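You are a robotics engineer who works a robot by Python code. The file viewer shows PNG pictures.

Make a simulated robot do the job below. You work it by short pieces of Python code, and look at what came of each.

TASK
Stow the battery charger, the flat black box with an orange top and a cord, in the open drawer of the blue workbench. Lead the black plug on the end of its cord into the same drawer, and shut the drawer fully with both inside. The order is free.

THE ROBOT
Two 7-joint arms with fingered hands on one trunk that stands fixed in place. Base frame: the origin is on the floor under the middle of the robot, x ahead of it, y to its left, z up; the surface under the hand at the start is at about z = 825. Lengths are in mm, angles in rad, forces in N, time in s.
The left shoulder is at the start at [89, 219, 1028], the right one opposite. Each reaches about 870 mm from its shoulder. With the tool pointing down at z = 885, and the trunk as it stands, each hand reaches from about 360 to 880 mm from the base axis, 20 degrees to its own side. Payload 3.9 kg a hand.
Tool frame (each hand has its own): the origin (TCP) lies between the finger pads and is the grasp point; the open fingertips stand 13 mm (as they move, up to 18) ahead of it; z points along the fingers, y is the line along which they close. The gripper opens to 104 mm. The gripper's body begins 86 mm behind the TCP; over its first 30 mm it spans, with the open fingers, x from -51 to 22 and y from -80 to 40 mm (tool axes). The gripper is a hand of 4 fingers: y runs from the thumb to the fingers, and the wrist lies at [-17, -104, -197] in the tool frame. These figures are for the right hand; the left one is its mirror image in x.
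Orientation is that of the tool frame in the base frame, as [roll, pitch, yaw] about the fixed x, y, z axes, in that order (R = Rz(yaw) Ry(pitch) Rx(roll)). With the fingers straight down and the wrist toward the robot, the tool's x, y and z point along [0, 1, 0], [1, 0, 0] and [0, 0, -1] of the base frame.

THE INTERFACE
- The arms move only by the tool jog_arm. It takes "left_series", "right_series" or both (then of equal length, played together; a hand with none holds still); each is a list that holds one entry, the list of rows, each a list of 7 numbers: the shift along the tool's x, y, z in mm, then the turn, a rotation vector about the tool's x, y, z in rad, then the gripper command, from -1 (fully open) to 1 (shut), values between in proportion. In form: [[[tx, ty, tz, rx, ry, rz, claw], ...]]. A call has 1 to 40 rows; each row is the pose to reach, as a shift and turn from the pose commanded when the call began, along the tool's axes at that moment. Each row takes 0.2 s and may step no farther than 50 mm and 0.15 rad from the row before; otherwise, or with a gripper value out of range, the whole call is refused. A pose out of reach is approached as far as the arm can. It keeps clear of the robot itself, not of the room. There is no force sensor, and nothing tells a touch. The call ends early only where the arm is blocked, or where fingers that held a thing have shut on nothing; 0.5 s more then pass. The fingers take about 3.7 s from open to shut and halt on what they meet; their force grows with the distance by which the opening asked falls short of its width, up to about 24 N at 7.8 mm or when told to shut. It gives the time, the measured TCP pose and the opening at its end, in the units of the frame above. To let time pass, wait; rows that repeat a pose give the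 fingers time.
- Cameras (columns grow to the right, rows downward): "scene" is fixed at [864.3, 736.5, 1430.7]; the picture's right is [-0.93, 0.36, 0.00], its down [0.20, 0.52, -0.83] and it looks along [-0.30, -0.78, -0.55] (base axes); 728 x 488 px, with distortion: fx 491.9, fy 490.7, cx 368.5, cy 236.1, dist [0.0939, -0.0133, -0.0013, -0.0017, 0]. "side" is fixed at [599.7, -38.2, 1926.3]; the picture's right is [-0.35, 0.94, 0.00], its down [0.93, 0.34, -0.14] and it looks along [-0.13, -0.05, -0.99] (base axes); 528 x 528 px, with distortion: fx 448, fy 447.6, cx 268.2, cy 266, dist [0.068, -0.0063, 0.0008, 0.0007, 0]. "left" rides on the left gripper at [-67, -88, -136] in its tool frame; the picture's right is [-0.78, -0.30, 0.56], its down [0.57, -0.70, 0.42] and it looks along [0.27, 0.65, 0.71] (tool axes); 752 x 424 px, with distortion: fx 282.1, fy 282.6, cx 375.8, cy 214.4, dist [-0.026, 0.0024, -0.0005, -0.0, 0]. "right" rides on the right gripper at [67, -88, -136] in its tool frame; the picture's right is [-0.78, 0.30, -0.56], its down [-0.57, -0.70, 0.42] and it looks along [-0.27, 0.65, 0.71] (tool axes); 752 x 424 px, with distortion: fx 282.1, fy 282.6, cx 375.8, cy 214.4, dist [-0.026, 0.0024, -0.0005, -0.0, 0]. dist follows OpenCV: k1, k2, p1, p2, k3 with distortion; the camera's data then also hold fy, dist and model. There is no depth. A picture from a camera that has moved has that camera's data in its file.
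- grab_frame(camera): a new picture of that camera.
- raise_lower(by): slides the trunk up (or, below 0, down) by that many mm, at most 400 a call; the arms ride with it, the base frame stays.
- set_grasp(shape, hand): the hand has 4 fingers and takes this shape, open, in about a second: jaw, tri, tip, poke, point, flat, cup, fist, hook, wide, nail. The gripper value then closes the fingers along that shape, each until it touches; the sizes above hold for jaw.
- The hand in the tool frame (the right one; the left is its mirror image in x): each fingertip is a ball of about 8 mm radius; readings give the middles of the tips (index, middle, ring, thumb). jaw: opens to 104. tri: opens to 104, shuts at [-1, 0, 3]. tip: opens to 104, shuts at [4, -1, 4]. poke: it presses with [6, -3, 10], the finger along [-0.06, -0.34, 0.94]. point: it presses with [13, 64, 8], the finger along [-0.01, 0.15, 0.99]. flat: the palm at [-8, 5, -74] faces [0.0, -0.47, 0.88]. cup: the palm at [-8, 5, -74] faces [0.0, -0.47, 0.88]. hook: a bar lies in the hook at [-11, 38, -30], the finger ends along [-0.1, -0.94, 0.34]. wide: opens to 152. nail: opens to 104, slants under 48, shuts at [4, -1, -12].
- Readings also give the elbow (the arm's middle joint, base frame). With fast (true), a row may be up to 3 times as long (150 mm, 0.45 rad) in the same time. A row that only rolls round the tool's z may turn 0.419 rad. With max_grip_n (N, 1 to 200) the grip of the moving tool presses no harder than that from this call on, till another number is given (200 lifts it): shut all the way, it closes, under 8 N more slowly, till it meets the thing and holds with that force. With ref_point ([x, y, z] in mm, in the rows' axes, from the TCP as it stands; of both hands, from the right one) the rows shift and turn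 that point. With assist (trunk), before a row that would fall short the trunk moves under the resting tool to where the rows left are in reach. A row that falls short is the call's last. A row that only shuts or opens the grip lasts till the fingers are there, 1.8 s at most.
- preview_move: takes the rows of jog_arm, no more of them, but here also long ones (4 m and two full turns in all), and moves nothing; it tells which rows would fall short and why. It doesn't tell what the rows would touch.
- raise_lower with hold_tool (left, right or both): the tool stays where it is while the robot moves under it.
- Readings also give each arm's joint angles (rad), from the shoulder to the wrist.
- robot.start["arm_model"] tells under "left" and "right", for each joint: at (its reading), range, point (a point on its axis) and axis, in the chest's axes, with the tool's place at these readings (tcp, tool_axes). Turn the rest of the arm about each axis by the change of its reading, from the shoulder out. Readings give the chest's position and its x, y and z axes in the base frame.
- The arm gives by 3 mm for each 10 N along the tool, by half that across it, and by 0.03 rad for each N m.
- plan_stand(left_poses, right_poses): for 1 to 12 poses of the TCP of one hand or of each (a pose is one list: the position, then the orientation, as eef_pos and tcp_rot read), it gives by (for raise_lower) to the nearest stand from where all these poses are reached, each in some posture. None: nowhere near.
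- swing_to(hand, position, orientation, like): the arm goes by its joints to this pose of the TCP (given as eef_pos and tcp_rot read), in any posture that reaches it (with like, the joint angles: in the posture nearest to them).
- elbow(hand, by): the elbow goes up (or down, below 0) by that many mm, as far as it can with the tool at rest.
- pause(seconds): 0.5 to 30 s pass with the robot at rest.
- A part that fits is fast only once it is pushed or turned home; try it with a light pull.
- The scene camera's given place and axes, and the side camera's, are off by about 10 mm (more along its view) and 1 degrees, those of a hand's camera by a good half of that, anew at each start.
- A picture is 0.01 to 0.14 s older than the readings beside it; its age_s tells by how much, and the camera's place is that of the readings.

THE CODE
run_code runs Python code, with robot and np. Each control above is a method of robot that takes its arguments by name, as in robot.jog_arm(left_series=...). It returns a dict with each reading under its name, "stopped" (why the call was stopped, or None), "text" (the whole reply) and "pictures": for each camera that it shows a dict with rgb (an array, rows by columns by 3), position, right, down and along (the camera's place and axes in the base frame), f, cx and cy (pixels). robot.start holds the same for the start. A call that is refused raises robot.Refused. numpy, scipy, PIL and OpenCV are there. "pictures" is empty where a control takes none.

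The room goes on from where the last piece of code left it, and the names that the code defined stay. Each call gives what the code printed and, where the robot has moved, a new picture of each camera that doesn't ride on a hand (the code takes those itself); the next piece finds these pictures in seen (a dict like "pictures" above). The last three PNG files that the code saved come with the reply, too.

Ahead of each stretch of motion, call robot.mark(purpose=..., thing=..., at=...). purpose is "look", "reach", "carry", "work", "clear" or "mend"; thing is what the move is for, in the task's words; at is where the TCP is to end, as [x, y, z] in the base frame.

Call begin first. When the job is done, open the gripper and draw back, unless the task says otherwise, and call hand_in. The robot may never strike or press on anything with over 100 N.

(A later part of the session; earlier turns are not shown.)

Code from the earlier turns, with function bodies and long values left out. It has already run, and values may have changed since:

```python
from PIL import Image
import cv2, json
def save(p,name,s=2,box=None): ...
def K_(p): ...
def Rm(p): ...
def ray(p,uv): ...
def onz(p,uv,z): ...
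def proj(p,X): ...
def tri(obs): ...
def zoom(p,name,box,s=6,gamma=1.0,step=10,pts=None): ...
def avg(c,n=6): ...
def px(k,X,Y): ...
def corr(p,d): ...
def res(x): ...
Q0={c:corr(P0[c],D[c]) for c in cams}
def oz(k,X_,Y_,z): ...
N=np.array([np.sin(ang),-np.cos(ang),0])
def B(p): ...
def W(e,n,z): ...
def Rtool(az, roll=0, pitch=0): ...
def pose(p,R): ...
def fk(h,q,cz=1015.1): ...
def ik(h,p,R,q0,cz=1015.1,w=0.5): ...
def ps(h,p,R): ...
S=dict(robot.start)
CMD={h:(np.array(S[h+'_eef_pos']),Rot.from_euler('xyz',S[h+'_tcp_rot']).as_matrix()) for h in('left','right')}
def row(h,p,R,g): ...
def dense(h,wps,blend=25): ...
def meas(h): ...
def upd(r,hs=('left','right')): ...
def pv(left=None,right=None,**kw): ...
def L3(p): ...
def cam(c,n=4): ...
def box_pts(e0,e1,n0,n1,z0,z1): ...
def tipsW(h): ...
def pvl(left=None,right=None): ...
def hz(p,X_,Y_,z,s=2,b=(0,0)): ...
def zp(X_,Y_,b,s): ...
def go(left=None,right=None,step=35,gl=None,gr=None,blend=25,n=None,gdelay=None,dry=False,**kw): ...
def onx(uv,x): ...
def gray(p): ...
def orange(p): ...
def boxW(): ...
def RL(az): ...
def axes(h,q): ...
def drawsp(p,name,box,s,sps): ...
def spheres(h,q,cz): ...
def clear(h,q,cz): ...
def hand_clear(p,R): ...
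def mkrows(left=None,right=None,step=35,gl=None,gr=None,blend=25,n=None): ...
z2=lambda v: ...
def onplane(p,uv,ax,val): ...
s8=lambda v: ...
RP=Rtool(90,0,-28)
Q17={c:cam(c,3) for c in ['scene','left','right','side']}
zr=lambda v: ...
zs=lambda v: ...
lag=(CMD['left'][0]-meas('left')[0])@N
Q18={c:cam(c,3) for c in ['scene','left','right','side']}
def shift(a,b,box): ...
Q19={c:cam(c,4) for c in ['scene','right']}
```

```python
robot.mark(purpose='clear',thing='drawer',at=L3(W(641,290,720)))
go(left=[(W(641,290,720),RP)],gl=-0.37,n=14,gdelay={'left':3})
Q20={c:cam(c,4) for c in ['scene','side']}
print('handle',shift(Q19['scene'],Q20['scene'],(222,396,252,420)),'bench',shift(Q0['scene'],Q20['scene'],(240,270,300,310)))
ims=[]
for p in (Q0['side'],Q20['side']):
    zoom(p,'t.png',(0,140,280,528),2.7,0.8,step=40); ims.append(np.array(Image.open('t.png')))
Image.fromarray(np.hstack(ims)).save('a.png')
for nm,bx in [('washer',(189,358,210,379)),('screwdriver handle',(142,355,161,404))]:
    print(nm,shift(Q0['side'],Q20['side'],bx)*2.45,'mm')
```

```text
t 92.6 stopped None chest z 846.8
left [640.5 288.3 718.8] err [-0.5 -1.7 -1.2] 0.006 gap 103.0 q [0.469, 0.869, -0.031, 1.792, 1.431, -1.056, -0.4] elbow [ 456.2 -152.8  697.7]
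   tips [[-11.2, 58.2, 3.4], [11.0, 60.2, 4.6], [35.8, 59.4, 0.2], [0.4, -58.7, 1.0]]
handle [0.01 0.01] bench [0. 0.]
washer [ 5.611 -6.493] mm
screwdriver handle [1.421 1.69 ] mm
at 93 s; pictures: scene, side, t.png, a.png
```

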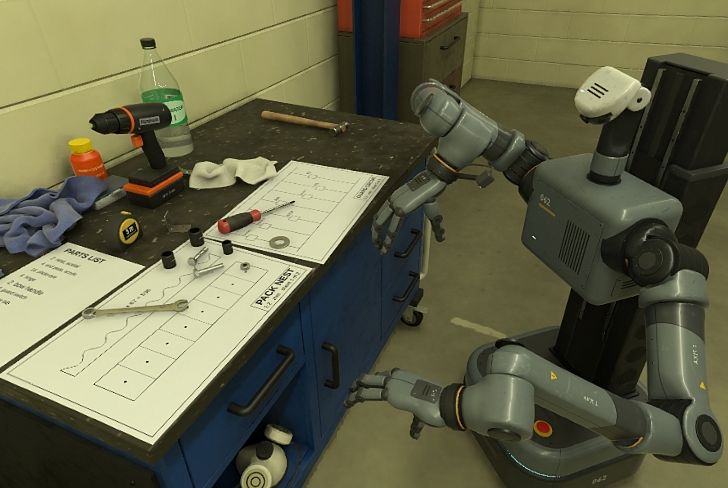

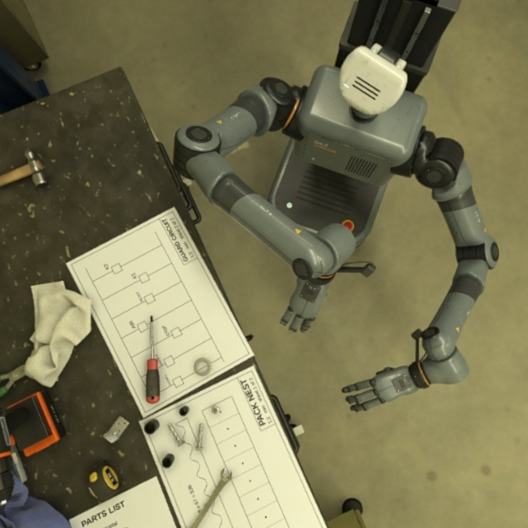

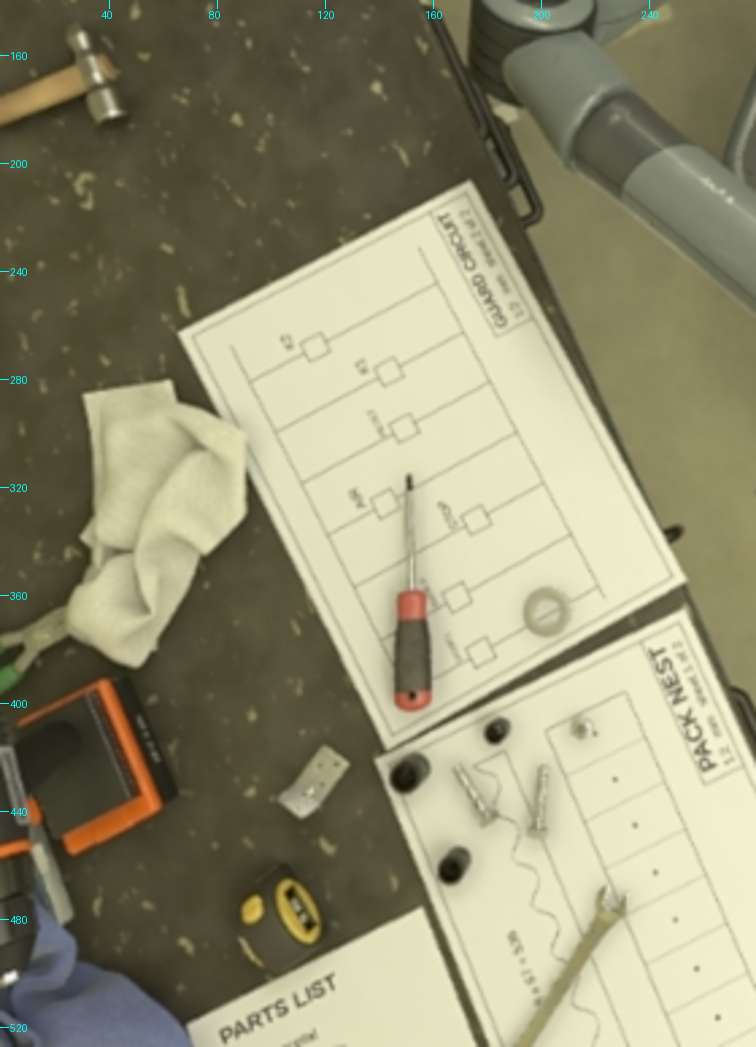

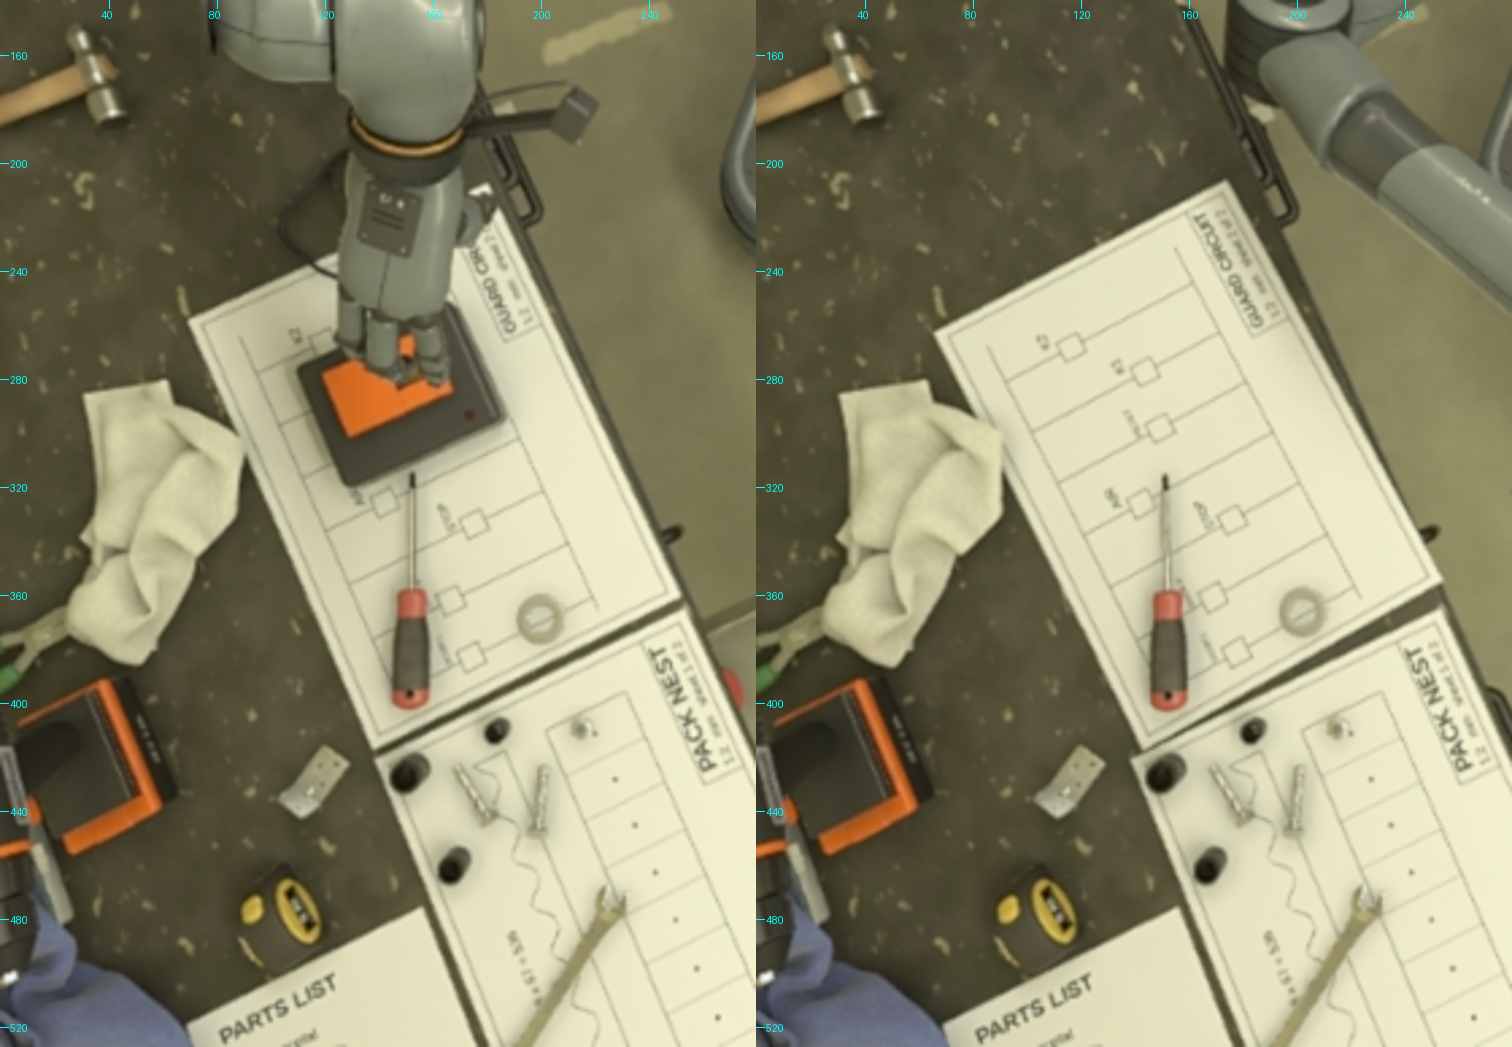

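Request:
hand_in()

```text
Handed in.
```

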